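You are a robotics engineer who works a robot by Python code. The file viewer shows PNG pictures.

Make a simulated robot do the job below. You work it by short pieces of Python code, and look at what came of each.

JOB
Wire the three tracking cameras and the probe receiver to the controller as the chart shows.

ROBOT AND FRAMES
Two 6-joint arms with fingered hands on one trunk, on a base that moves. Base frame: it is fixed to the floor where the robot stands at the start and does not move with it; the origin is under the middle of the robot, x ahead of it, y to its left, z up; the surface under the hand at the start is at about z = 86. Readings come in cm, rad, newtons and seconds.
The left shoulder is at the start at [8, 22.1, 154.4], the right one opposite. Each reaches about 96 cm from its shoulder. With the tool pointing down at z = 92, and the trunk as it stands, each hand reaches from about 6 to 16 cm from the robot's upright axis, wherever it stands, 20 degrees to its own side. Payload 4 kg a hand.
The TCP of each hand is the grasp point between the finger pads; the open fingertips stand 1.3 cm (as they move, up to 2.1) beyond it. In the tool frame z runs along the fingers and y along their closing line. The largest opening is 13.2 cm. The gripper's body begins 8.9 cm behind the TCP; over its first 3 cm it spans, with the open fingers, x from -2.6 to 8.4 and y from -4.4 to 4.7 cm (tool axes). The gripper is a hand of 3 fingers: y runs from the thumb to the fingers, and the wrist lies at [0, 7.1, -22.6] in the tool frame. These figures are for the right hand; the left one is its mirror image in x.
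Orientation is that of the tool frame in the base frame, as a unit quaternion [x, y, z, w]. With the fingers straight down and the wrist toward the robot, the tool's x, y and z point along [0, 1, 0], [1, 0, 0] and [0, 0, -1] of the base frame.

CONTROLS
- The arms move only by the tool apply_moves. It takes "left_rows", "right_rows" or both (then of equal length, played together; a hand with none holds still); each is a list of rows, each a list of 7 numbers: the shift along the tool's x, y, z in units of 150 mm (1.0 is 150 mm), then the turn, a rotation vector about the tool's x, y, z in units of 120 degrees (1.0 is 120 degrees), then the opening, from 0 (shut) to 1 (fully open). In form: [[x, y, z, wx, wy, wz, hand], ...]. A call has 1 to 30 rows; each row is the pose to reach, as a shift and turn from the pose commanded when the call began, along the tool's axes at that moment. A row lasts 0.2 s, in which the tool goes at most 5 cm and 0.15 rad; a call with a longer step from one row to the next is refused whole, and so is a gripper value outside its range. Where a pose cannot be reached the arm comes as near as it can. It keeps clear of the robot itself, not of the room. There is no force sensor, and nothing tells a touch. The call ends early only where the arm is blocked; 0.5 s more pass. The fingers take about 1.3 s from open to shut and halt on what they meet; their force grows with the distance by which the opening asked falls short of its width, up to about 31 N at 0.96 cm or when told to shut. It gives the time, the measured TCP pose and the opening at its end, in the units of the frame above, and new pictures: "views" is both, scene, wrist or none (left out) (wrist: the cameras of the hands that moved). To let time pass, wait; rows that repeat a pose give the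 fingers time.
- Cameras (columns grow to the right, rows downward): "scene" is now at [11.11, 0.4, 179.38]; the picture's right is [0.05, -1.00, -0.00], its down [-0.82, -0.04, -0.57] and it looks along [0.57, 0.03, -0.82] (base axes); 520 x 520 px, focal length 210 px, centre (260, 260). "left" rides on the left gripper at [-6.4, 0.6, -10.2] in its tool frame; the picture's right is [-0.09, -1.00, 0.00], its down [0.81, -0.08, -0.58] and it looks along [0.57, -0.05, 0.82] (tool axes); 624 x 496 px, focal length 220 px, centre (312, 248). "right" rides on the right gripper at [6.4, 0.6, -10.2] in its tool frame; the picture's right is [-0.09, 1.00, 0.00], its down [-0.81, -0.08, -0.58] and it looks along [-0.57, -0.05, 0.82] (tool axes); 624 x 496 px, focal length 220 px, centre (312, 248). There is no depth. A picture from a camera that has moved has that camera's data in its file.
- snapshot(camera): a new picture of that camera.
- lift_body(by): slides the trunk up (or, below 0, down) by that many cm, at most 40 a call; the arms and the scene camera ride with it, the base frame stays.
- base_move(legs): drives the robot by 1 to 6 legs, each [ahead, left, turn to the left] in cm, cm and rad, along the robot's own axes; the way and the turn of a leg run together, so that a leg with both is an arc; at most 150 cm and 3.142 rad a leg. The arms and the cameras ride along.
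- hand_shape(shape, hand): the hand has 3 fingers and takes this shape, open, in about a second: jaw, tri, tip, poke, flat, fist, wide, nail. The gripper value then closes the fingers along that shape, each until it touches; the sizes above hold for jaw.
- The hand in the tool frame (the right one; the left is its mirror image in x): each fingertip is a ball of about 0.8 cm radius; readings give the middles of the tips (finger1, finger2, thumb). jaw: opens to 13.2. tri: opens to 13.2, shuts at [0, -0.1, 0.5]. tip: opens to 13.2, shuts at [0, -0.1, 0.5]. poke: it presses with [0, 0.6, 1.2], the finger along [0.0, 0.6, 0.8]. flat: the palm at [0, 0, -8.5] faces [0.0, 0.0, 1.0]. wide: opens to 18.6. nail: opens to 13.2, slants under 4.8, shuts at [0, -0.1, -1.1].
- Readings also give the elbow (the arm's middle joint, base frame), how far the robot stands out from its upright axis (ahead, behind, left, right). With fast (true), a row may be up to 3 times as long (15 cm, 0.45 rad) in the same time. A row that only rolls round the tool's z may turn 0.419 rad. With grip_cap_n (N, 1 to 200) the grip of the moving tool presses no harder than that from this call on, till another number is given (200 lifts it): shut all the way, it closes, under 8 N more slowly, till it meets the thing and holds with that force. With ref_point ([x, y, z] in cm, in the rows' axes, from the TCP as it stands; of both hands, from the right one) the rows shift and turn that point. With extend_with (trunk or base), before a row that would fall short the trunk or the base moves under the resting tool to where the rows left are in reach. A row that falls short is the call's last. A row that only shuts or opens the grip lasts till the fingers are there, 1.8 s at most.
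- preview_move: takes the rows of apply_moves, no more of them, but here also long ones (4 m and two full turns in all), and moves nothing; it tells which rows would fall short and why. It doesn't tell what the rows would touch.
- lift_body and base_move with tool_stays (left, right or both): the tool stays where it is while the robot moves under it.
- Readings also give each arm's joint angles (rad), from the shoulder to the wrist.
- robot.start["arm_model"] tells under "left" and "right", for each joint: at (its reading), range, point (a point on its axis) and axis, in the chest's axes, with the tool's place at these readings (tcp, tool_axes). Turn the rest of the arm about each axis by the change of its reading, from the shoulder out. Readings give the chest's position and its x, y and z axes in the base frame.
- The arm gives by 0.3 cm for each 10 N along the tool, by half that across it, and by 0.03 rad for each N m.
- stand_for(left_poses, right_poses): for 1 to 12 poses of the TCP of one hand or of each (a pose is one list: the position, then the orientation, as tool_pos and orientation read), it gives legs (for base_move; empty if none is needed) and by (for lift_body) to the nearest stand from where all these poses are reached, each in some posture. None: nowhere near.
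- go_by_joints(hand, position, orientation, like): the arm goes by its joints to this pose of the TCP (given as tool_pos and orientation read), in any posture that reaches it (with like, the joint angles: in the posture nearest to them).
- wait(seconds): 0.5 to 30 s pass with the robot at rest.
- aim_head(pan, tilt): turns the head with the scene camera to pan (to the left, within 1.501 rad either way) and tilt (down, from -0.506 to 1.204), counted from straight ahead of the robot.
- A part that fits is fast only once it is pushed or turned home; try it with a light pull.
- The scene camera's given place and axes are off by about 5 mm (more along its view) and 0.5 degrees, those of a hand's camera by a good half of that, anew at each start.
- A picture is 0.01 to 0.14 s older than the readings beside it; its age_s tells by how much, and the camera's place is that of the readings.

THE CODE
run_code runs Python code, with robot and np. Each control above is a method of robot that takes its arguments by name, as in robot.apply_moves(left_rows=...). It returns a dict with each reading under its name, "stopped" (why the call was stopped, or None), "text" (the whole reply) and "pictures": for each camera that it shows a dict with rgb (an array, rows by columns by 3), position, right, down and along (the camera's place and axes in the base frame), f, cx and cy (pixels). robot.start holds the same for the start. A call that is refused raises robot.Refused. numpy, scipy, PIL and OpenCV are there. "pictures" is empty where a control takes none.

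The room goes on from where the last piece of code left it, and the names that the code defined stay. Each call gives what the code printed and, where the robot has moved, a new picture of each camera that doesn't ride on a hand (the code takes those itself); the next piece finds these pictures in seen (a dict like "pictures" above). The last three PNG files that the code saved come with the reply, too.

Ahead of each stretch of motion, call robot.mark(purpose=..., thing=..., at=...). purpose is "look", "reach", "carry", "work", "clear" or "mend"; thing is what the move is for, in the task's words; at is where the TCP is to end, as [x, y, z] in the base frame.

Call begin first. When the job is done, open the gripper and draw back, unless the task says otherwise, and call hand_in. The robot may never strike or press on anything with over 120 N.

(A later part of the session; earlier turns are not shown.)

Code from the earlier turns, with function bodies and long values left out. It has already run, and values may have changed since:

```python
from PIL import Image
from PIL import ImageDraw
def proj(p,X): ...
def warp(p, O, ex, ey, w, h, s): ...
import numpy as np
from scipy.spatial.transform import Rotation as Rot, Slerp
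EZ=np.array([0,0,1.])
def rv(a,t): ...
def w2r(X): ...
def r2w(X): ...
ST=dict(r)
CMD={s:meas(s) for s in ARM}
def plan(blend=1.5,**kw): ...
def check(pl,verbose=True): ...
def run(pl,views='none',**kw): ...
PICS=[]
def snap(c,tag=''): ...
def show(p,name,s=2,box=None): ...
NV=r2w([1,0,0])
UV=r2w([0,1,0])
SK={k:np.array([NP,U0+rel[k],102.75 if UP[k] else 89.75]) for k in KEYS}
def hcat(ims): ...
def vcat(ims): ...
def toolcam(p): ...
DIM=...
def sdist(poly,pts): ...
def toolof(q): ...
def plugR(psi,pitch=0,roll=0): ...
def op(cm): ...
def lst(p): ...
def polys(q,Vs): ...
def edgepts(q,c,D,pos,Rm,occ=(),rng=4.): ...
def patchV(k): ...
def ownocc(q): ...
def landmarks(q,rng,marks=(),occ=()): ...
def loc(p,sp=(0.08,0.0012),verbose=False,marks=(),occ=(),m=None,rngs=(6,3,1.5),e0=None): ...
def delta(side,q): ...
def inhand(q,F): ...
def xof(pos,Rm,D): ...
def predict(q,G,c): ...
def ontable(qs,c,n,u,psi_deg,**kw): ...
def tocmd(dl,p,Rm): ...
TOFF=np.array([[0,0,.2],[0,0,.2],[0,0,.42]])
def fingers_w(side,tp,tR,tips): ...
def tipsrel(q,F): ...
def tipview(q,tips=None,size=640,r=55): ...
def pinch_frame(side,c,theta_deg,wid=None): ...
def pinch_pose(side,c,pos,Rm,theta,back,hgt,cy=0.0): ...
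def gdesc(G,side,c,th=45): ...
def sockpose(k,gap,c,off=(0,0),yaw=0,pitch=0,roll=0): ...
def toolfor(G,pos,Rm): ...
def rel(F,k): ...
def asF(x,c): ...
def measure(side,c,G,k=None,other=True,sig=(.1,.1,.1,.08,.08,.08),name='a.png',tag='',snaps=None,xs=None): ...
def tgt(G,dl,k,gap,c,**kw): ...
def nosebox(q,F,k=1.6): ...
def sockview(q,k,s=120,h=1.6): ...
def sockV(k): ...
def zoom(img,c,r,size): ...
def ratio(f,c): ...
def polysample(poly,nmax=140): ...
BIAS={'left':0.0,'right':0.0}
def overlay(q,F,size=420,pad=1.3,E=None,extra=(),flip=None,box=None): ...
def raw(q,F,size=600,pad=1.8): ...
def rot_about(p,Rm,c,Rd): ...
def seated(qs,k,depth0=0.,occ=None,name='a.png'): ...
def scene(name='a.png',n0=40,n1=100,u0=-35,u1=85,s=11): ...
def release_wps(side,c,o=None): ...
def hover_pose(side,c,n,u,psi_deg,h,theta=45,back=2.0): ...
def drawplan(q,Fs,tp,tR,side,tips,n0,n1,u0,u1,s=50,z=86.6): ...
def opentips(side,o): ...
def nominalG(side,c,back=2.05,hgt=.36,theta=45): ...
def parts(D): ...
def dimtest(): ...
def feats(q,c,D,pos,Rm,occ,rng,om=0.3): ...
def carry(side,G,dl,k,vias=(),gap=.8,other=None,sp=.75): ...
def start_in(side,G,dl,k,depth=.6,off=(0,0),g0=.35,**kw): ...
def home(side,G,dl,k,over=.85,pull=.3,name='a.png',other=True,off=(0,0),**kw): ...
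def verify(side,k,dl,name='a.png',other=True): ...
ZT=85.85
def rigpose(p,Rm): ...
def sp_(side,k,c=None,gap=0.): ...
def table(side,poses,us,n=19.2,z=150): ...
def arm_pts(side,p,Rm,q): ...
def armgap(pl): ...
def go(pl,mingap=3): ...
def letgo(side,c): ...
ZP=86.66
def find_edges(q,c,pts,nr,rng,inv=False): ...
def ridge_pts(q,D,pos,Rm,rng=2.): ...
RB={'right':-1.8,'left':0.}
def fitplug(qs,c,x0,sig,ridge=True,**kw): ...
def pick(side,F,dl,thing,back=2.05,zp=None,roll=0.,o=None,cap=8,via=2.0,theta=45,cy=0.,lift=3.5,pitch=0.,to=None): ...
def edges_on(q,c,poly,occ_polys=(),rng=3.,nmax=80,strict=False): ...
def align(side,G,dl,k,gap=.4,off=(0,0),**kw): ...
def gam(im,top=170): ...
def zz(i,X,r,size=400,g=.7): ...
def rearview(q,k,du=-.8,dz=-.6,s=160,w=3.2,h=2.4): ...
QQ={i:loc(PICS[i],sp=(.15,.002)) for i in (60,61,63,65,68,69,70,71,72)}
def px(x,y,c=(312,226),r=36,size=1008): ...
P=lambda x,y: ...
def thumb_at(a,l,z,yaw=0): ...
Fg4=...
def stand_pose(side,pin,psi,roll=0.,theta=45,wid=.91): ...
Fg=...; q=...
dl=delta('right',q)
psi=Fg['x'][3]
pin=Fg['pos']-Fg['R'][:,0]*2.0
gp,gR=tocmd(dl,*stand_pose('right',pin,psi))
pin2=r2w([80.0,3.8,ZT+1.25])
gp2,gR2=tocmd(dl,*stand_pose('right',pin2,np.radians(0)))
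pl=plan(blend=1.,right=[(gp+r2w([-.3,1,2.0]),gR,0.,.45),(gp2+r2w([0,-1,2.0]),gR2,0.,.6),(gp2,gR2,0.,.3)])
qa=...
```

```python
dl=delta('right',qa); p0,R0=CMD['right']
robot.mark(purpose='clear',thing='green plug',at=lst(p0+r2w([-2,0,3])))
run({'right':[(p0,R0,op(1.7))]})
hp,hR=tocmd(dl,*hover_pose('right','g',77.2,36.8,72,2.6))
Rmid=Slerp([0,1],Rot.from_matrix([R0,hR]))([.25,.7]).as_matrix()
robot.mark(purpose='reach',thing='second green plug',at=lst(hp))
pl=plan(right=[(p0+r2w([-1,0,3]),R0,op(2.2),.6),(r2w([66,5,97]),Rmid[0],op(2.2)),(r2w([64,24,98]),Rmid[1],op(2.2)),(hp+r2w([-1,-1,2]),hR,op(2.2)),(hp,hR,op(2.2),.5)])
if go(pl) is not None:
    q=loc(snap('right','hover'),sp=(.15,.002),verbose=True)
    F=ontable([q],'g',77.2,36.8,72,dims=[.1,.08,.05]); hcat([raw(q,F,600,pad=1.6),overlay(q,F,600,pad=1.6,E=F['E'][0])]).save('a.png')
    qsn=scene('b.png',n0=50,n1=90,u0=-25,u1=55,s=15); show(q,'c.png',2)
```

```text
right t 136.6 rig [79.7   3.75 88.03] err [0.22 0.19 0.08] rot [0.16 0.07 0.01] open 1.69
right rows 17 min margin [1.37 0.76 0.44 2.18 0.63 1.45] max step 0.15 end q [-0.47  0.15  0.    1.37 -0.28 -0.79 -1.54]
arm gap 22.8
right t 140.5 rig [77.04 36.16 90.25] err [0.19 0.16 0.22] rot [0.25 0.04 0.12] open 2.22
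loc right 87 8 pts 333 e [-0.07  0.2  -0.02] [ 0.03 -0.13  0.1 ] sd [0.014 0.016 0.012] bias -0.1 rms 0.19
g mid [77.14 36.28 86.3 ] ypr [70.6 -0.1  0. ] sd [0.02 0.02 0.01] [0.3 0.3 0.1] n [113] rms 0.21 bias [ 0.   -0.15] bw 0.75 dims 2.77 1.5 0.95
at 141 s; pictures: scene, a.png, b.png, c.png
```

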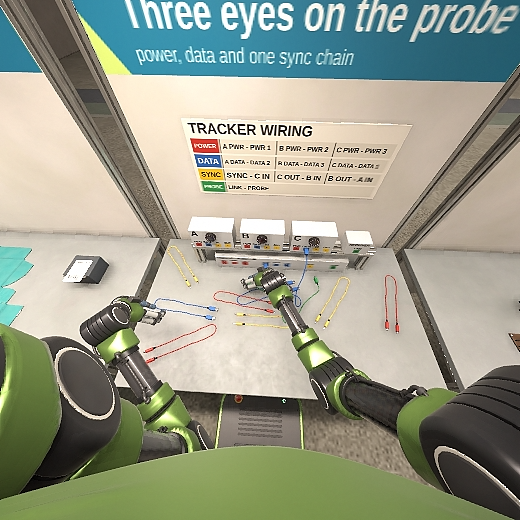

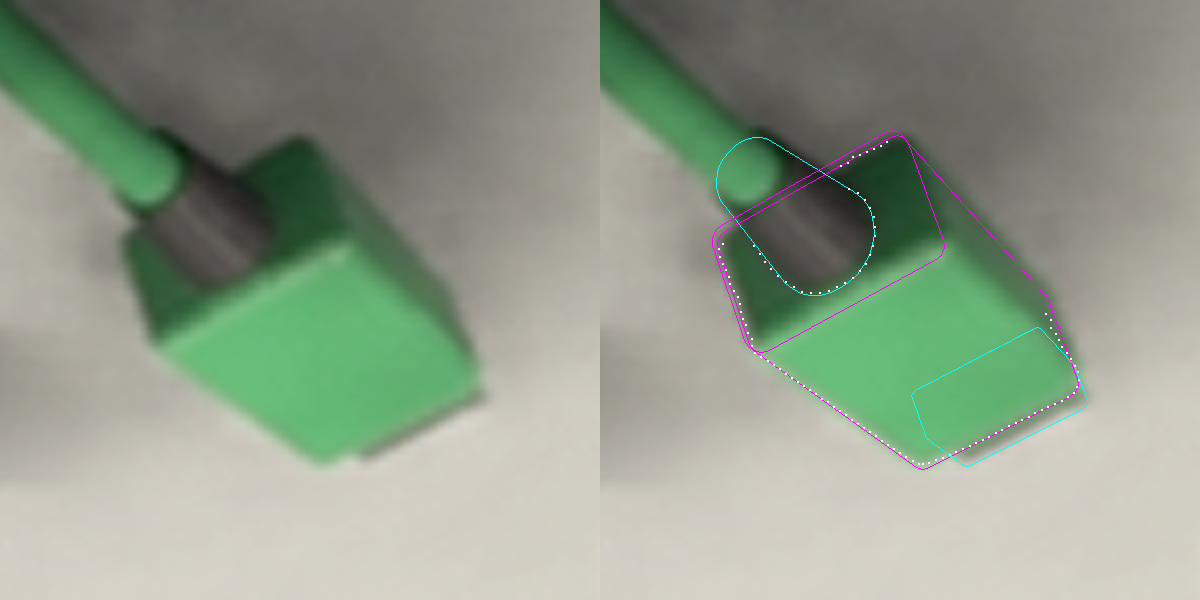

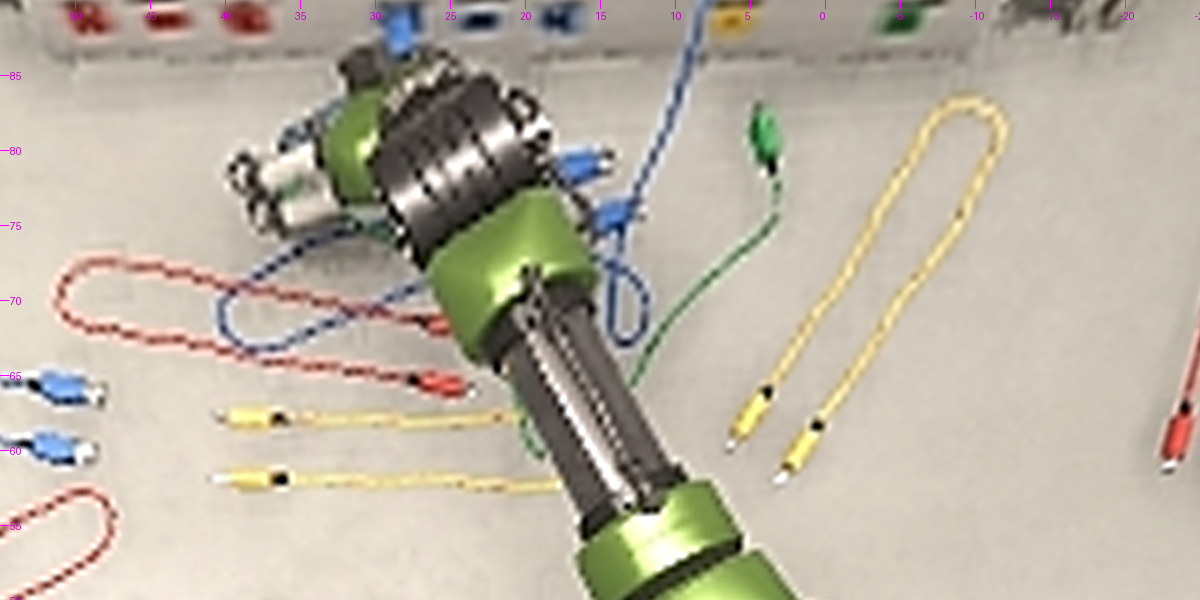

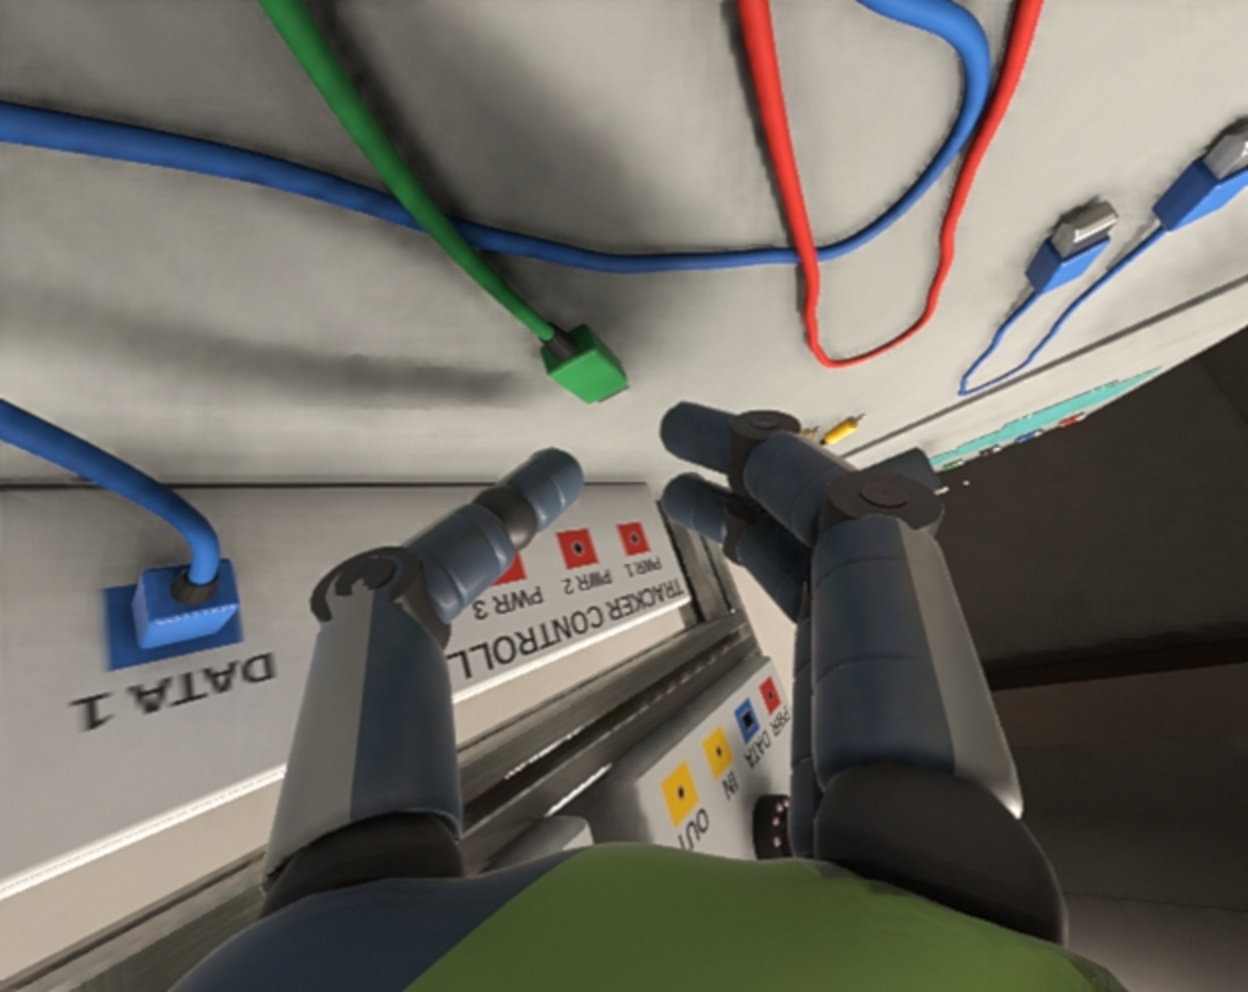

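```python
DIM['g'].update(L=2.78,w=1.5,h=.93,nl=.87)
def pick2(side,F,dl,thing,back=2.05,zp=None,roll=0.,o=None,via=0,theta=45,cy=0.,pitch=0.):
    c=F['c']; o=op(DIM[c]['w']+.6) if o is None else op(o); sx=1 if side=='right' else -1
    pin=F['pos']-F['R'][:,0]*back; pin[2]=ZP if zp is None else zp
    Rm=plugR(F['x'][3],np.radians(pitch),-sx*np.radians(roll))
    gp,gR=tocmd(dl,*pinch_pose(side,c,pin,Rm,theta,0,0,cy))
    robot.mark(purpose='reach',thing=thing,at=lst(gp))
    pl=plan(blend=.8,**{side:([(gp+[0,0,via],gR,o,.7)] if via else [])+[(gp,gR,o,.25)]})
    if not check(pl,False): return None
    run(pl); q=loc(snap(side,'pre'),sp=(.15,.002),verbose=True); print('tips rel plug',tipsrel(q,F).round(2).tolist()); return q
F=ontable([q],'g',77.14,36.28,70.6); dl=delta('right',q); print(w2r(dl[0]).round(2)); Fh=F; qh=q
qp=pick2('right',F,dl,'second green plug',back=2.0,roll=5.5)
Fp=ontable([qh,qp],'g',77.14,36.28,70.6)
vcat([hcat([raw(q_,F,500,pad=1.8),overlay(q_,F,500,pad=1.8)]) for q_ in (qp,)]).save('a.png')
tipview(qp).save('b.png')
```

```text
g mid [77.13 36.27 86.31] ypr [70.4 -0.  -0. ] sd [0.02 0.02 0.01] [0.3 0.2 0.1] n [113] rms 0.22 bias [ 0.   -0.13] bw 0.75
[0.3  0.08 0.24]
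right t 142.0 rig [76.93 35.64 87.75] err [0.24 0.22 0.38] rot [0.29 0.06 0.06] open 2.21
loc right 89 8 pts 348 e [-0.02  0.26 -0.01] [-0.01 -0.04 -0.01] sd [0.013 0.015 0.012] bias -0.08 rms 0.19
tips rel plug [[-1.64, 2.07, 0.47], [-0.26, 1.27, 2.18], [-2.05, -1.92, 0.54]]
g mid [77.16 36.3  86.29] ypr [70.  -0.1 -0. ] sd [0.01 0.02 0.01] [0.2 0.2 0.1] n [113, 108] rms 0.24 bias [ 0.   -0.12] bw 0.75
at 142 s; pictures: scene, a.png, b.png
```

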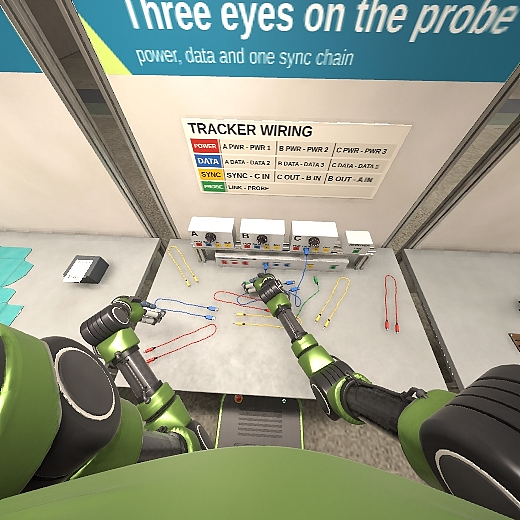

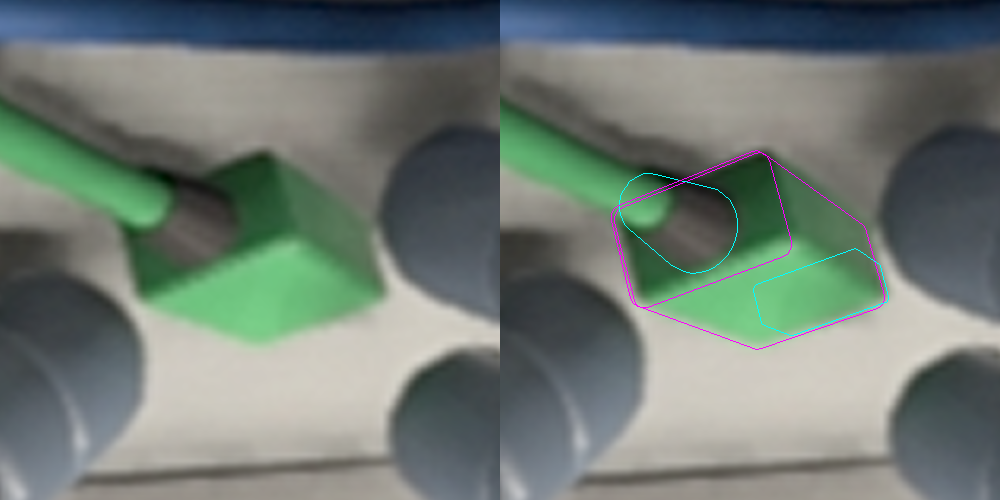

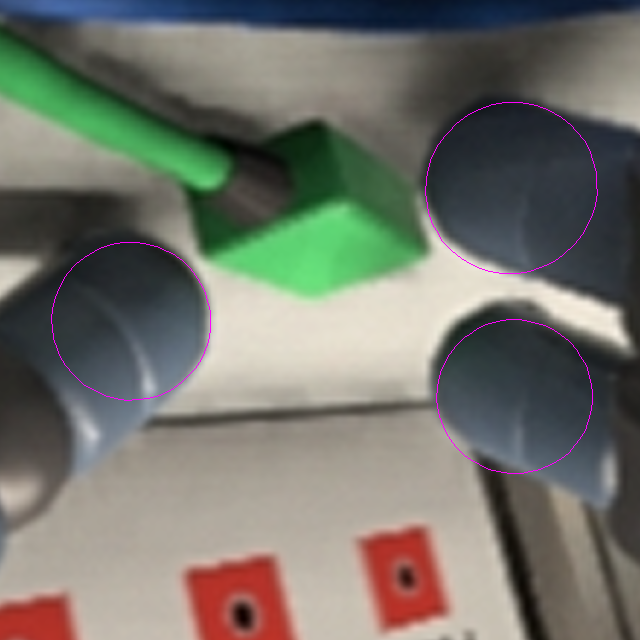

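```python
gp,gR=CMD['right']
run({'right':[(gp,gR,0.)]},grip_cap_n=8); print(ST['right_fingertips'])
qc=loc(snap('right','closed'),sp=(.15,.002),verbose=True)
Fc=fitplug([qc],'g',Fp['x'],[.1,.1,.1,.1,.08,.1],occ=[ownocc(qc)],sb=.1,rngs=(5,3,2,1.5)); print(tipsrel(qc,Fc).round(2).tolist()); G=inhand(qc,Fc); print(gdesc(G,'right','g'))
vcat([hcat([raw(q_,F_,500,pad=1.8),overlay(q_,F_,500,pad=1.8,E=F_['E'][-1])]) for q_,F_ in ((qp,Fp),(qc,Fc))]).save('a.png')
```

```text
right t 142.9 rig [76.87 35.52 87.86] err [0.17 0.1  0.49] rot [0.5  0.2  0.04] open 0.61
[[1.28, 1.81, 0.56], [-1.27, 0.93, 0.48], [0.04, -1.12, 0.39]]
loc right 90 7 pts 283 e [ 0.01  0.09 -0.  ] [ 0.07 -0.12  0.21] sd [0.02  0.025 0.013] bias -0.12 rms 0.15
g mid [76.74 36.58 86.29] ypr [69.2 -0.5 -0.2] sd [0.05 0.07 0.03] [0.5 0.4 0.6] n [87] rms 0.19 bias [0.   0.02] bw 0.75
[[-2.04, 1.55, 0.47], [-0.74, -0.13, 2.13], [-2.07, -1.62, 0.74]]
('front face from pinch', array([ 2.13,  0.39, -0.58]), 'yaw,pitch,roll', array([-1.2, -0.8,  5.1]))
at 143 s; pictures: scene, a.png
```

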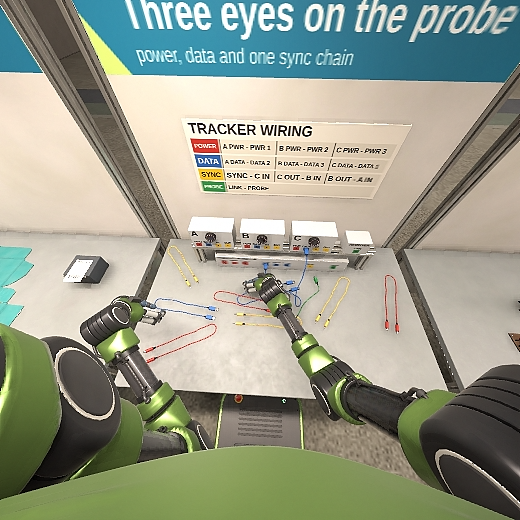

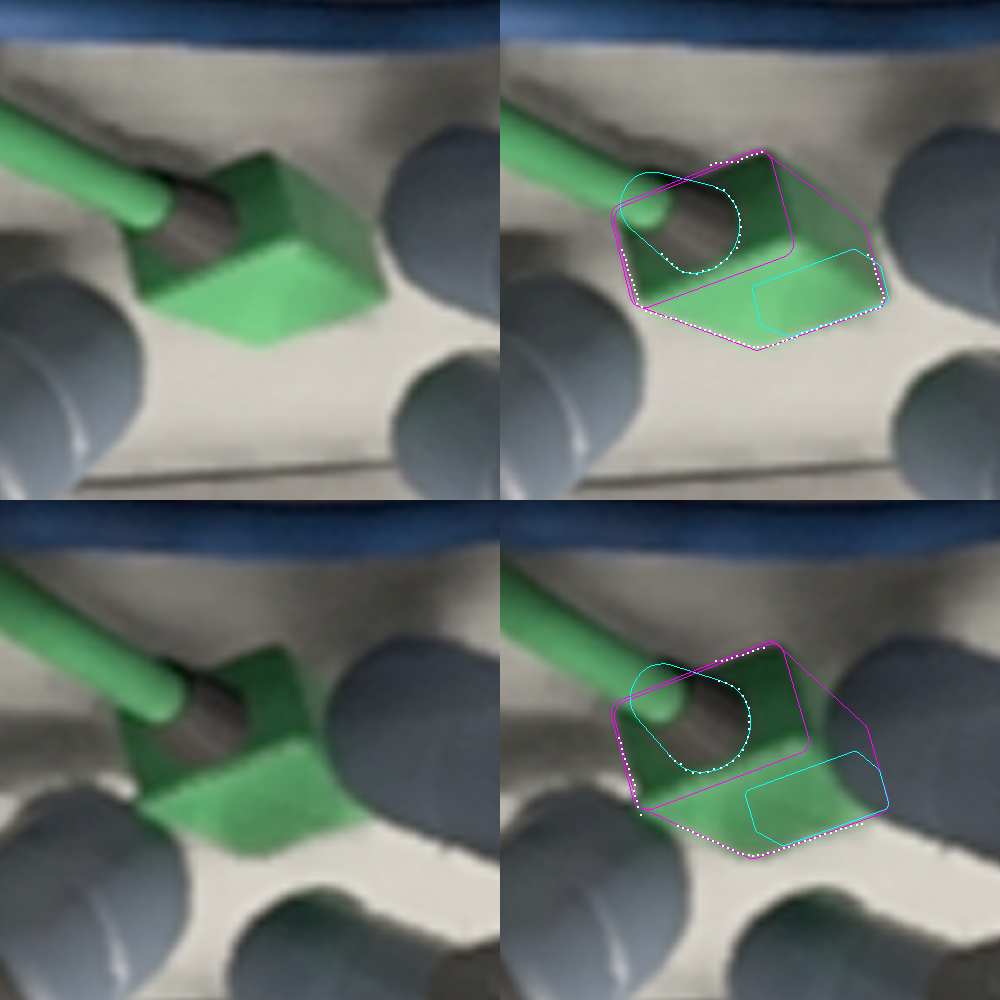

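```python
tp,tR=toolof(qc); T_=(np.array(qc['st']['right_fingertips'])+TOFF)@tR.T+tp; c0=(T_[0]+T_[2])/2-(tp-CMD['right'][0])
p1,R1=rot_about(*CMD['right'],c0,rv(Fc['R'][:,0],np.radians(3.3)))
p1=p1+Fc['R'][:,1]*.3+[0,0,.14]
robot.mark(purpose='mend',thing='second green plug',at=lst(p1))
run({'right':[(p1+[0,0,.1],R1,op(1.75)),(p1,R1,op(1.75)),(p1,R1,0.)]},grip_cap_n=8); print(ST['right_fingertips'])
qc=loc(snap('right','closed'),sp=(.15,.002),verbose=True)
Fc2=fitplug([qc],'g',Fc['x'],[.1,.1,.1,.1,.08,.1],occ=[ownocc(qc)],sb=.1,rngs=(5,3,2,1.5)); print(tipsrel(qc,Fc2).round(2).tolist()); G=inhand(qc,Fc2); print(gdesc(G,'right','g'))
hcat([raw(qc,Fc2,500,pad=1.8),overlay(qc,Fc2,500,pad=1.8,E=Fc2['E'][-1])]).save('a.png')
```

```text
right t 144.8 rig [76.71 35.6  87.67] err [0.25 0.09 0.19] rot [ 0.42 -0.23 -0.05] open 0.37
[[1.15, 1.87, 0.52], [-1.26, 0.47, 0.5], [0.04, -0.84, 0.45]]
loc right 91 6 pts 249 e [ 0.13  0.04 -0.09] [-0.05 -0.09  0.14] sd [0.022 0.029 0.013] bias -0.12 rms 0.14
g mid [76.47 36.76 86.33] ypr [69.2 -0.2 -2.6] sd [0.05 0.07 0.03] [0.4 0.4 0.6] n [79] rms 0.13 bias [0.   0.02] bw 0.75
[[-2.07, 1.38, 0.57], [-0.97, -0.87, 1.79], [-2.06, -1.55, 0.45]]
('front face from pinch', array([ 2.24,  0.51, -0.41]), 'yaw,pitch,roll', array([-1.1, -0.6, -0.1]))
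at 145 s; pictures: scene, a.png
```

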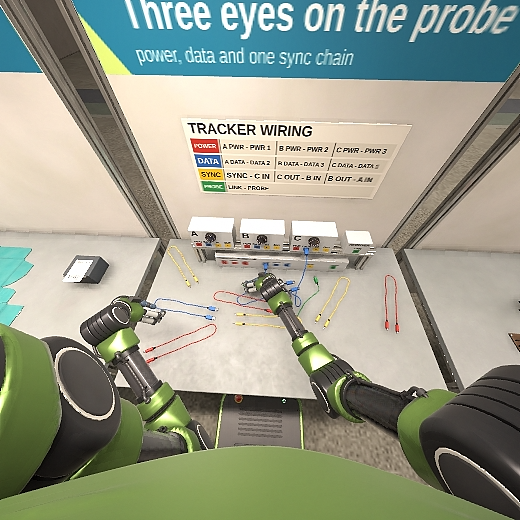

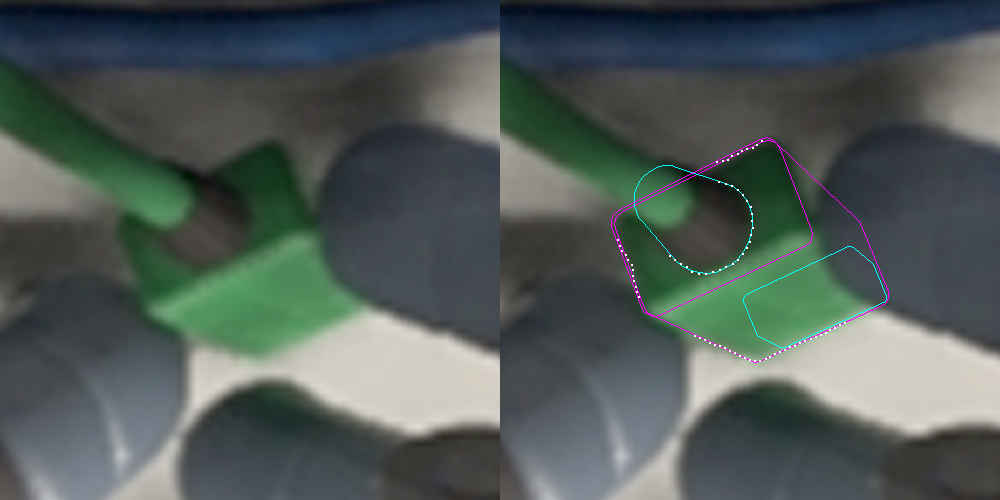

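```python
gp,gR=CMD['right']
robot.mark(purpose='carry',thing='green plug to PROBE',at=lst(r2w(SK['PROBE']+[-4,0,1])))
run(plan(blend=1.,right=[(gp+r2w([-.8,-.5,3.5]),gR,0.,.35)]))
F,G,dl,qs=measure('right','g',G,None,other=False,sig=(.15,.3,.15,.08,.1,.08)); print(tipsrel(qs[0],F).round(2).tolist())
```

```text
right t 146.8 rig [75.82 35.01 90.97] err [ 0.16  0.   -0.01] rot [ 0.03 -0.3  -0.06] open 0.31
loc right 92 8 pts 222 e [-0.1  -0.05  0.1 ] [-0.03 -0.02  0.06] sd [0.012 0.017 0.019] bias -0.13 rms 0.17
g mid [75.72 36.17 89.68] ypr [68.7  0.7 -3.7] sd [0.09 0.12 0.05] [0.4 0.5 0.6] n [80] rms 0.22 bias [ 0.   -0.16] bw 0.73
front face from pinch [ 2.36  0.42 -0.41] yaw,pitch,roll [-1.6  0.6 -1.1]
true-cmd [ 0.26 -0.12  0.09] [ 0.09 -0.3   0.02] tips [[1.28, 1.76, 0.53], [-1.19, 0.53, 0.41], [0.0, -0.82, 0.38]]
[[-2.3, 1.39, 0.52], [-1.13, -0.75, 1.84], [-2.17, -1.49, 0.56]]
at 147 s; pictures: scene, a.png
```

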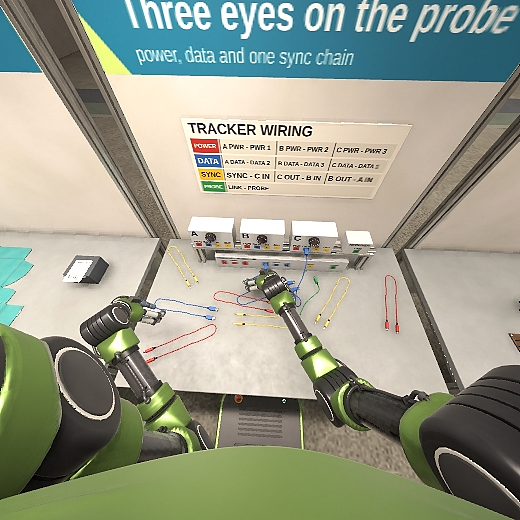

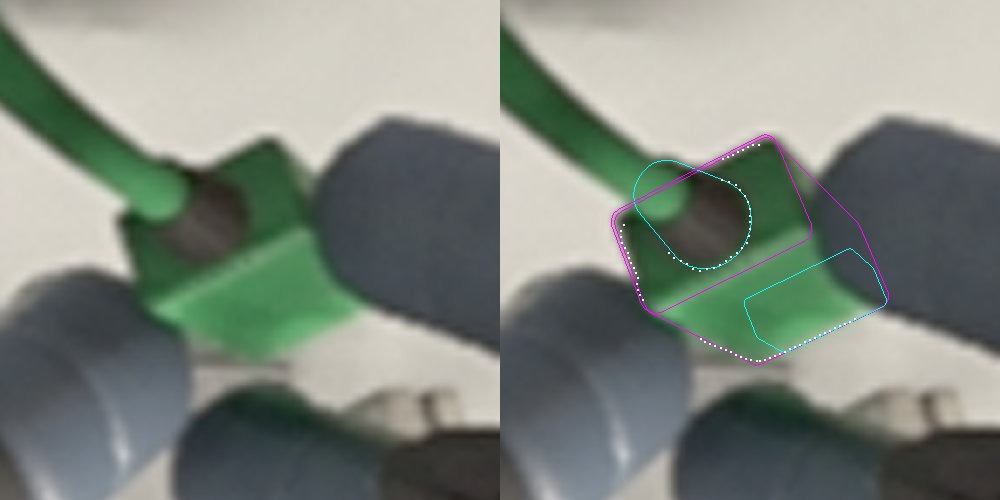

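```python
Q92=qs[0]
def rearrect(q,F,s=200):
    # picture warped onto the plug's assumed rear plane
    O=F['pos']-F['R'][:,0]*F['D']['L']+F['R'][:,1]*1.1+F['R'][:,2]*.9
    im=gam(Image.fromarray(warp(q,O,-F['R'][:,1],-F['R'][:,2],2.2,1.8,s)),200); d=ImageDraw.Draw(im); w,h=F['D']['w']/2,F['D']['h']/2
    d.rectangle(((1.1-w)*s,(.9-h)*s,(1.1+w)*s,(.9+h)*s),outline=(255,0,255)); d.ellipse(((1.1-.365)*s,(.9-.365)*s,(1.1+.365)*s,(.9+.365)*s),outline=(0,255,255)); return im
ims=[rearrect(qp,Fp),rearrect(qc,Fc2),rearrect(Q92,F)]
for i,x in ((60,[83.7,-3.85,89.8,-.02,-.02,-.02]),(65,[84.37,-3.81,89.76,-.03,-.01,-.026]),(71,[83.24,-3.79,89.82,-.015,-.012,.01])):
    F_=fitplug([QQ[i]],'g',x,[.01,.1,.1,.05,.05,.05],occ=[ownocc(QQ[i])],sb=.2,rngs=(5,3,2,1.5)); print(i,tipsrel(QQ[i],F_).round(2).tolist()); ims.append(rearrect(QQ[i],F_))
vcat([hcat(ims[:3]),hcat(ims[3:])]).save('a.png')
```

```text
g mid [83.7  -3.8  89.78] ypr [-1.5 -2.2  0.6] sd [0.01 0.02 0.01] [0.8 0.4 0.6] n [52] rms 0.1 bias [0. 0.] bw 0.75
60 [[-1.97, 1.46, 0.27], [-1.07, -0.38, 1.86], [-1.9, -1.55, 0.18]]
g mid [84.37 -3.79 89.77] ypr [-2.  -0.4 -1.7] sd [0.01 0.06 0.05] [2.2 2.  0.8] n [33] rms 0.13 bias [ 0.   -0.03] bw 0.74
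65 [[-1.98, 1.42, 0.28], [-1.13, -0.71, 1.68], [-1.91, -1.44, 0.19]]
g mid [83.24 -3.78 89.82] ypr [-0.9 -0.9  0.7] sd [0.01 0.02 0.01] [0.7 0.4 0.6] n [50] rms 0.13 bias [ 0.   -0.07] bw 0.72
71 [[-1.52, 1.22, 0.11], [-0.64, -0.63, 1.67], [-1.39, -1.45, 0.1]]
at 147 s; pictures: a.png
```

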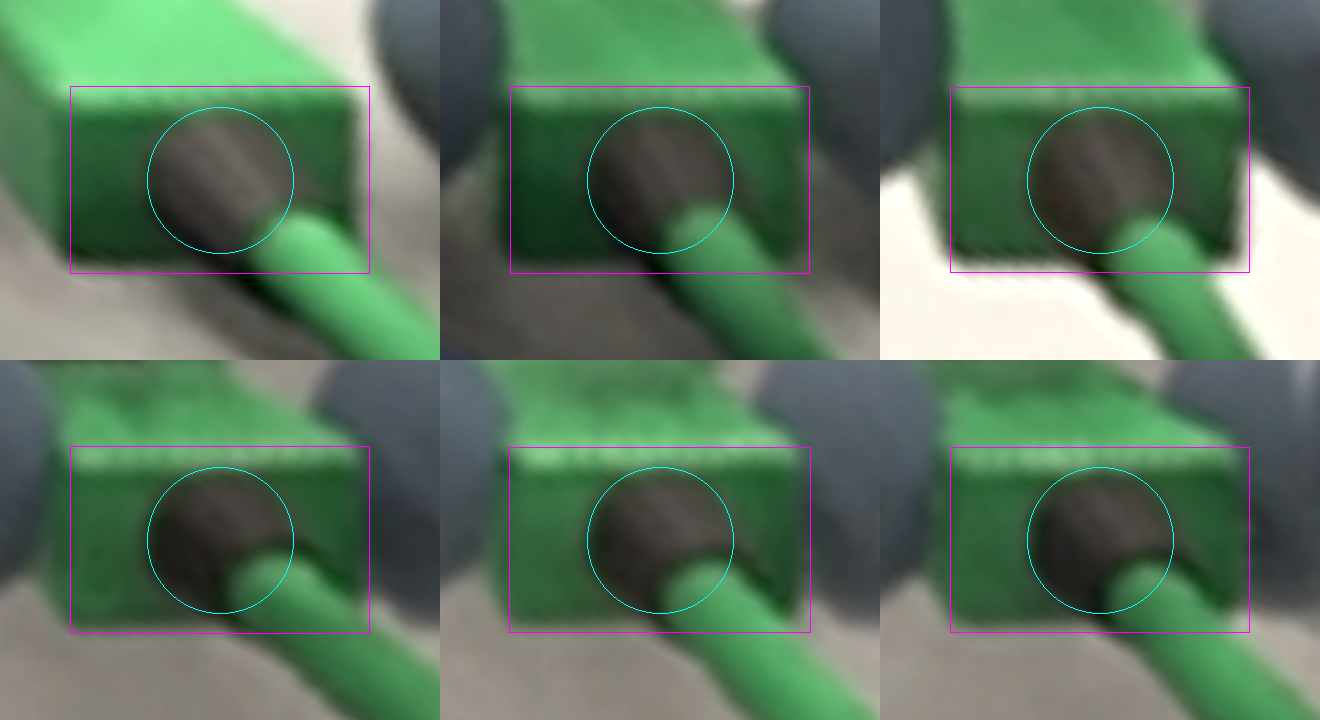

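```python
Q76=loc(PICS[76],sp=(.15,.002)); QQ[76]=Q76
ims=[]
for i,x in ((69,[84.1,-3.65,89.75,-.05,.05,-.02]),(72,[83.6,-3.8,89.95,0,-.12,-.03]),(74,[82.9,-3.7,89.9,0,-.15,-.01])):
    row=[]
    for dn in (-.5,0,.5):
        q_=QQ[i]; c0=w2r(q_['position']); x_=np.array(x,float); x_[:3]+=(x_[:3]-c0)/(x_[0]-c0[0])*dn
        F_=fitplug([q_],'g',x_,[.01,.15,.15,.05,.05,.05],occ=[ownocc(q_)],sb=.2,rngs=(6,3,2,1.5),verbose=False); print(i,F_['x'][:3].round(2),np.degrees(F_['x'][3:]).round(1),round(F_['D']['bw'],2),tipsrel(q_,F_).round(2).tolist()); row.append(rearrect(q_,F_))
    ims.append(hcat(row))
vcat(ims).save('a.png')
```

```text
69 [83.6  -3.5  89.96] [-3.2  4.9 -1. ] 0.68 [[-1.15, 1.22, -0.12], [-0.25, -1.05, 1.22], [-0.95, -1.47, -0.12]]
69 [84.1  -3.63 89.8 ] [-3.1  3.6 -1.3] 0.72 [[-1.63, 1.32, 0.09], [-0.77, -0.96, 1.44], [-1.44, -1.37, 0.08]]
69 [84.6  -3.79 89.64] [-4.   2.7 -1.8] 0.75 [[-2.16, 1.43, 0.29], [-1.28, -0.84, 1.62], [-1.92, -1.26, 0.25]]
72 [83.1  -3.57 90.25] [-1.1 -4.5 -1.8] 0.67 [[-0.36, 0.81, -0.1], [0.46, -1.3, 1.35], [-0.01, -1.42, -0.02]]
72 [83.6  -3.71 90.07] [-0.8 -5.9 -2.8] 0.71 [[-0.87, 0.93, 0.07], [-0.1, -1.21, 1.5], [-0.54, -1.3, 0.11]]
72 [84.1  -3.85 89.9 ] [-0.5 -7.1 -3.2] 0.74 [[-1.39, 1.06, 0.21], [-0.66, -1.1, 1.64], [-1.06, -1.18, 0.24]]
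74 [82.4  -3.53 90.13] [-2.  -8.5  2. ] 0.66 [[-0.29, 0.79, -0.05], [0.55, -0.81, 1.71], [0.06, -1.61, 0.22]]
74 [82.9  -3.65 90.01] [-1.2 -7.9  0.3] 0.68 [[-0.79, 0.88, 0.02], [0.04, -0.78, 1.72], [-0.48, -1.52, 0.2]]
74 [83.4  -3.78 89.88] [-0.7 -7.5 -0.4] 0.72 [[-1.3, 1.01, 0.09], [-0.47, -0.68, 1.76], [-1.0, -1.4, 0.24]]
at 147 s; pictures: a.png
```

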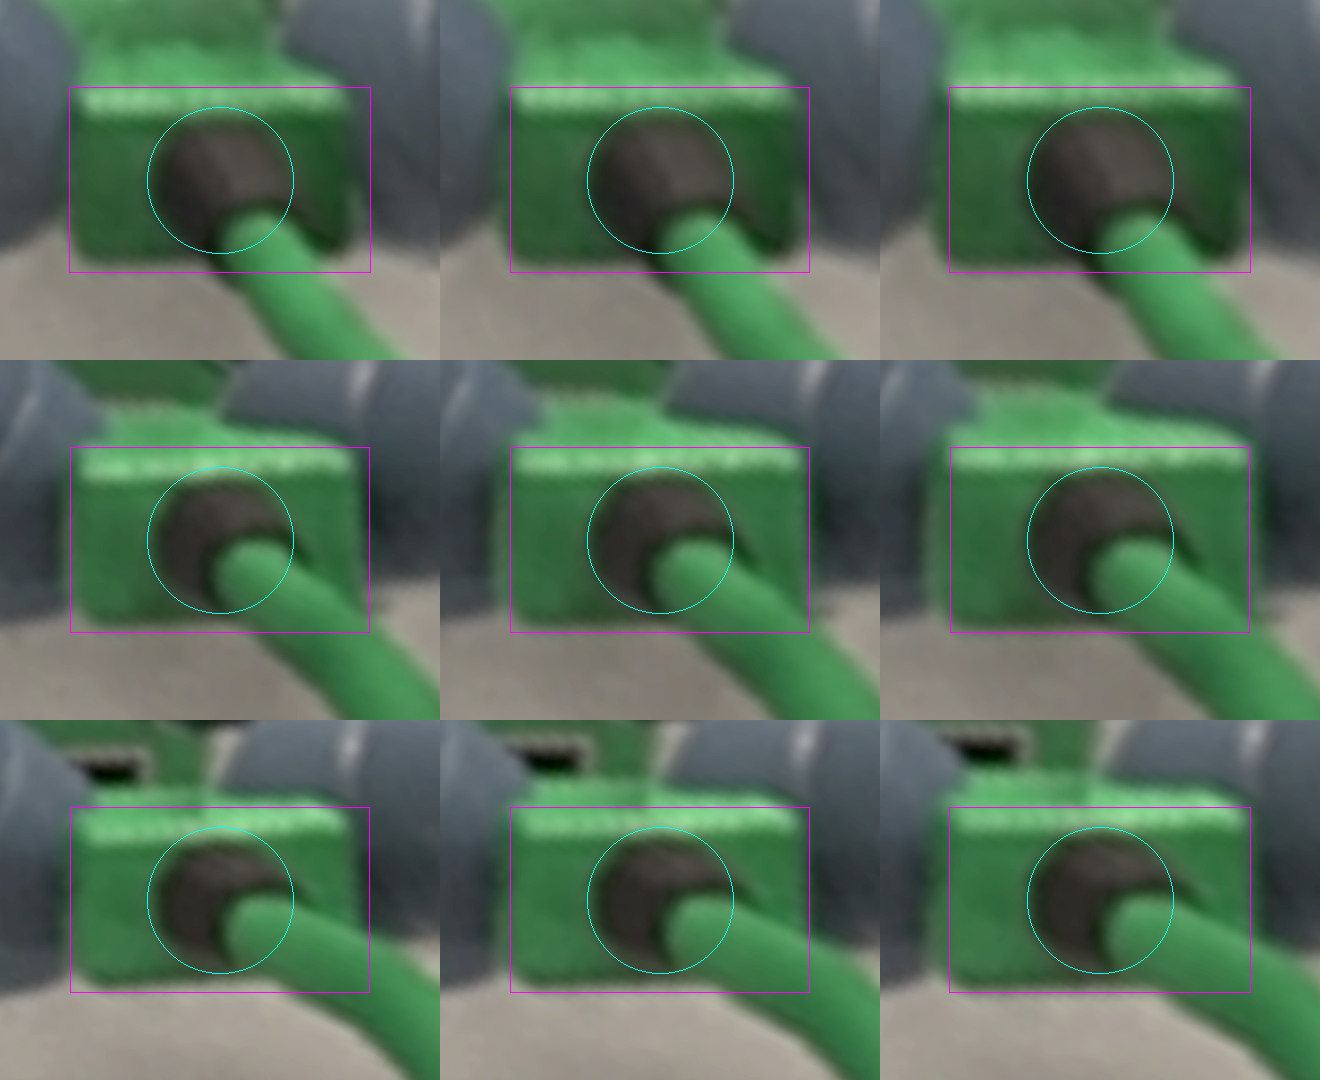

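```python
ims=[]
for i in (78,80,81,82,84,85):
    q_=loc(PICS[i],sp=(.15,.002)); a=warp(q_,r2w(SK['PROBE']+[0,1.0,.7]),-UV,-EZ,2,1.4,220).astype(float)
    im=Image.fromarray((255*np.clip(a/120,0,1)**.8).astype(np.uint8)); ImageDraw.Draw(im).text((4,4),str(i)+str((w2r(q_['position'])-SK['PROBE']).round(1)),fill=(255,255,0)); ims.append(im)
vcat([hcat(ims[:3]),hcat(ims[3:])]).save('a.png')
ims=[]
for i,k in ((80,'DATA 3'),(81,'DATA 3'),(82,'SYNC'),(83,'SYNC'),(87,'PWR 2'),(85,'SYNC')):
    q_=loc(PICS[i],sp=(.15,.002)); a=warp(q_,r2w(SK[k]+[0,1.0,.7]),-UV,-EZ,2,1.4,220).astype(float)
    im=Image.fromarray((255*np.clip(a/160,0,1)**.8).astype(np.uint8)); ImageDraw.Draw(im).text((4,4),str(i)+str((w2r(q_['position'])-SK[k]).round(1)),fill=(255,255,0)); ims.append(im)
vcat([hcat(ims[:3]),hcat(ims[3:])]).save('b.png')
```

```text
at 147 s; pictures: a.png, b.png
```

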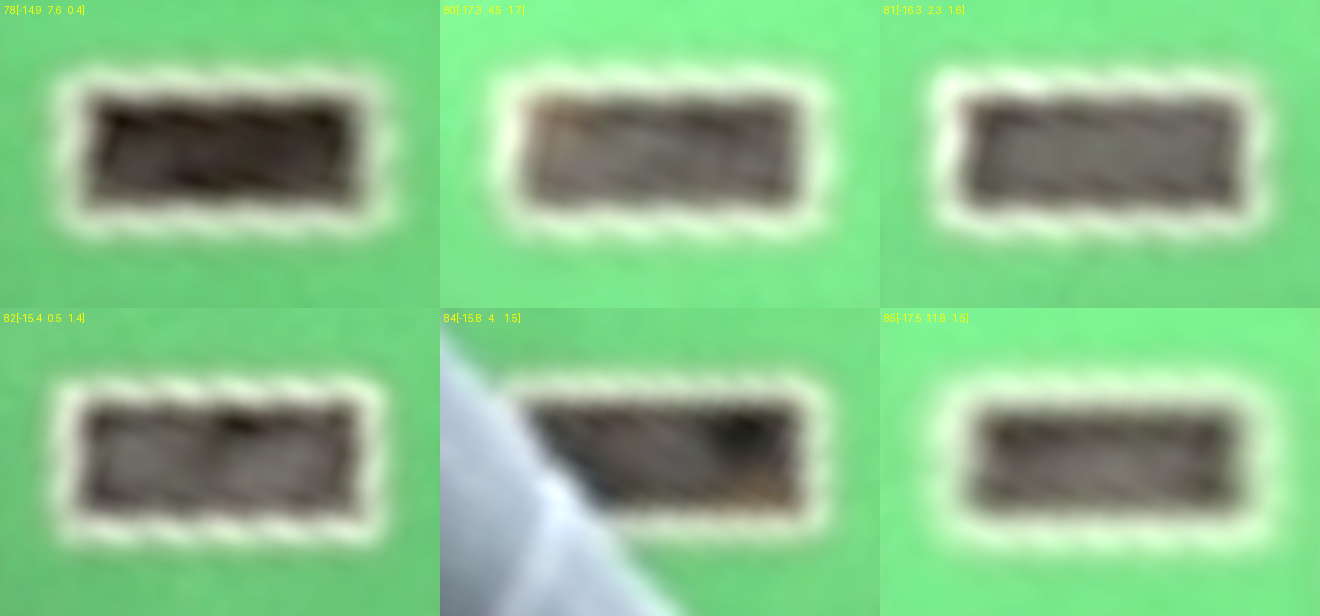

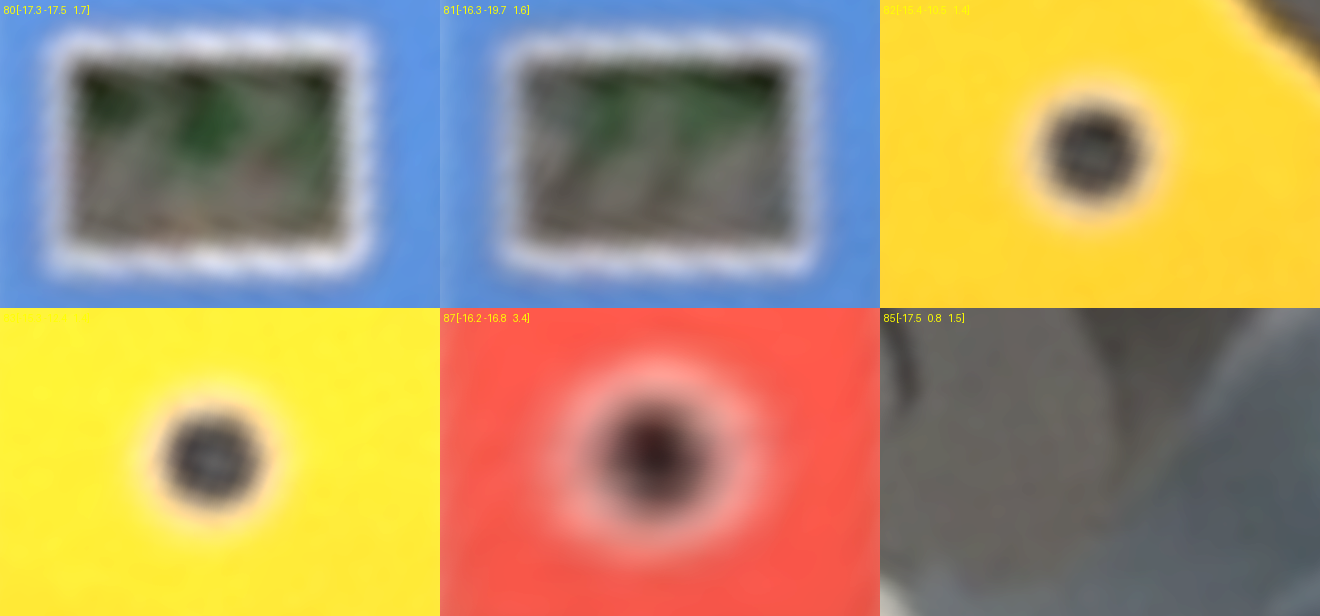

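```python
def campose(side,p,R):
    q0=dict(PICS[66] if side=='left' else PICS[92]); t=toolcam(q0); q=dict(q0); q['position']=p+R@t['position']
    for k in('right','down','along'): q[k]=R@t[k]
    return q
def visible(side,p,R,o,Xs,extra=()):
    q=campose(side,p,R); oc=polys(q,fingers_w(side,p,R,opentips(side,o))+list(extra)); uv=proj(q,np.array(Xs))
    return uv.round(0).tolist(),[round(float(min(sdist(o_,u_[None])[0] for o_ in oc if len(o_)>2)),1) for u_ in uv]
G=(G[0]-G[1][:,0]*0,G[1]); 
# depth from the closed picture
t=toolcam(Q92); ray_=G[0]-G[1][:,0]*2.78-t['position']; ray_/=ray_@G[1][:,0]; G=(G[0]-ray_*.13,G[1]); print(gdesc(G,'right','g'))
tp_,tR_=toolfor(G,*sockpose('PROBE',0,'g')); ex=fingers_w('right',tp_,tR_,ST['right_fingertips'])
Xs=[r2w(SK['PROBE']+[-d,.75,0]) for d in (0,.8,1.5,3.4)]
for h in (2.6,4,6):
    hp,hR=hover_pose('left','b',78.8,16.8,-78,h); print(h,visible('left',hp,hR,2.1,Xs),visible('left',hp,hR,2.1,Xs,ex)[1]); table('left',[(hp,hR)],[27.2])
```

```text
('front face from pinch', array([ 2.23,  0.46, -0.36]), 'yaw,pitch,roll', array([-1.6,  0.6, -1.1]))
2.6 ([[275.0, 263.0], [270.0, 261.0], [266.0, 259.0], [255.0, 254.0]], [-3.6, -7.7, -11.3, -9.6]) [-3.6, -7.7, -11.3, -9.6]
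left 19.2 27.2 150 ['0.95[-0.2 -0.8 -1.7|1.3]']
4 ([[278.0, 255.0], [274.0, 253.0], [270.0, 251.0], [259.0, 246.0]], [-9.0, -13.1, -11.7, -2.8]) [-9.0, -13.1, -11.7, -2.8]
left 19.2 27.2 150 ['1.00[-0.1 -0.8 -1.7|1.3]']
6 ([[283.0, 243.0], [279.0, 241.0], [275.0, 239.0], [264.0, 233.0]], [-4.2, -4.0, -1.7, -5.1]) [-4.2, -4.0, -1.7, -5.1]
left 19.2 27.2 150 ['1.07[-0.1 -0.9 -1.7|1.4]']
at 147 s; pictures: none, as the robot has not moved
```

```python
for h in (3,5):
  for n_ in (77,78.8):
    for psi in (-86,-78,-70,-64):
        hp,hR=hover_pose('left','b',n_,18.5,psi,h); v=visible('left',hp,hR,2.1,Xs+[r2w([78.8,16.8,86.5])],ex); print(h,n_,psi,v[0][0],v[1])
```

```text
3 77 -86 [300.0, 271.0] [10.8, 6.6, 2.9, -1.0, 21.0]
3 77 -78 [281.0, 264.0] [0.6, -3.2, -6.5, -14.2, 22.8]
3 77 -70 [262.0, 257.0] [-14.4, -11.1, -8.1, -6.2, 25.9]
3 77 -64 [247.0, 251.0] [-3.4, -6.2, -10.3, -21.8, 28.6]
3 78.8 -86 [290.0, 267.0] [8.1, 4.2, 0.7, -8.9, 26.0]
3 78.8 -78 [271.0, 260.0] [-8.0, -11.9, -14.6, -6.1, 25.2]
3 78.8 -70 [252.0, 252.0] [-6.8, -3.3, -5.6, -17.6, 24.7]
3 78.8 -64 [238.0, 246.0] [-12.0, -16.8, -21.2, -15.6, 24.5]
5 77 -86 [304.0, 260.0] [10.8, 6.3, 2.7, -4.9, 42.7]
5 77 -78 [285.0, 253.0] [-5.1, -9.5, -12.6, -5.1, 43.9]
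5 77 -70 [267.0, 245.0] [-5.5, -2.1, 0.1, -10.0, 45.6]
5 77 -64 [252.0, 239.0] [-5.5, -9.9, -14.0, -18.1, 47.1]
5 78.8 -86 [295.0, 256.0] [4.5, -0.2, -4.3, -10.6, 49.1]
5 78.8 -78 [276.0, 249.0] [-11.7, -8.6, -5.5, -2.3, 48.5]
5 78.8 -70 [257.0, 241.0] [-1.4, -5.2, -9.4, -21.3, 48.2]
5 78.8 -64 [243.0, 234.0] [-15.7, -20.5, -18.7, -7.7, 48.2]
at 147 s; pictures: none, as the robot has not moved
```

```python
dl=(r2w([.26,.0,.08]),dl[1]); p0,R0=CMD['right']; tp,tR=tgt(G,dl,'PROBE',.9,'g')
Rm_=Slerp([0,1],Rot.from_matrix([R0,tR]))([.25,.7]).as_matrix()
wr=[(r2w([67,26,98]),Rm_[0],0.,.8),(r2w([66,6,98]),Rm_[1],0.,.8),(tp-NV*6+[0,0,3],tR,0.,.7),(tp-NV*2.5,tR,0.,.5),(tp,tR,0.,.25)]
hp,hR=hover_pose('left','b',76.8,18.5,-88,3.2); pl0,Rl0=CMD['left']; Rl=Slerp([0,1],Rot.from_matrix([Rl0,hR]))([.15,.7]).as_matrix()
wl=[(r2w([58,62,103]),Rl[0],op(2.3),.18),(r2w([71,36,99]),Rl[1],op(2.1),.9),(hp+r2w([-1,3,3]),hR,op(2.1),.8),(hp,hR,op(2.1),.5)]
robot.mark(purpose='carry',thing='green plug to PROBE',at=lst(tp))
pl=plan(right=wr,left=wl)
if go(pl,5) is not None:
    F,G2,dl2,qs=measure('right','g',G,'PROBE',other=True)
    show(qs[1],'b.png',2)
```

```text
right rows 22 min margin [1.36 0.77 0.43 2.21 0.76 1.55] max step 0.13 end q [ 0.08  0.09  0.    1.49 -0.65 -1.18 -0.85]
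left rows 22 min margin [1.12 0.8  0.23 2.65 0.77 0.23] max step 0.12 end q [-0.38  0.2   0.    1.33  0.09 -0.77 -2.06]
arm gap 15.5
right t 152.6 rig [82.13 -4.6  91.11] err [ 0.11 -0.05  0.13] rot [-0.06 -0.08  0.09] open 0.31
left t 152.6 rig [76.98 19.41 90.87] err [-0.02  0.1   0.06] rot [ 0.07 -0.02  0.26] open 2.17
loc right 93 4 pts 117 e [0.11 0.12 0.03] [-0.05 -0.   -0.  ] sd [0.007 0.02  0.019] bias 0.08 rms 0.18
loc left 94 6 pts 203 e [ 0.01  0.16 -0.04] [-0.15 -0.01 -0.03] sd [0.023 0.009 0.015] bias 0.02 rms 0.1
g mid [83.29 -3.83 89.76] ypr [0.9 0.8 2.2] sd [0.04 0.02 0.01] [0.5 0.4 0.6] n [73, 23] rms 0.16 bias [-0.05  0.16] bw 0.73
tip-socket [-0.86 -0.02  0.05] ypr [0.9 0.8 2.2]
front face from pinch [ 2.34  0.46 -0.39] yaw,pitch,roll [-0.8  1.7  1.2]
true-cmd [ 0.2  -0.04  0.16] [-0.09  0.01  0.09] tips [[1.28, 1.76, 0.53], [-1.16, 0.44, 0.43], [0.0, -0.82, 0.38]]
at 153 s; pictures: scene, a.png, b.png
```

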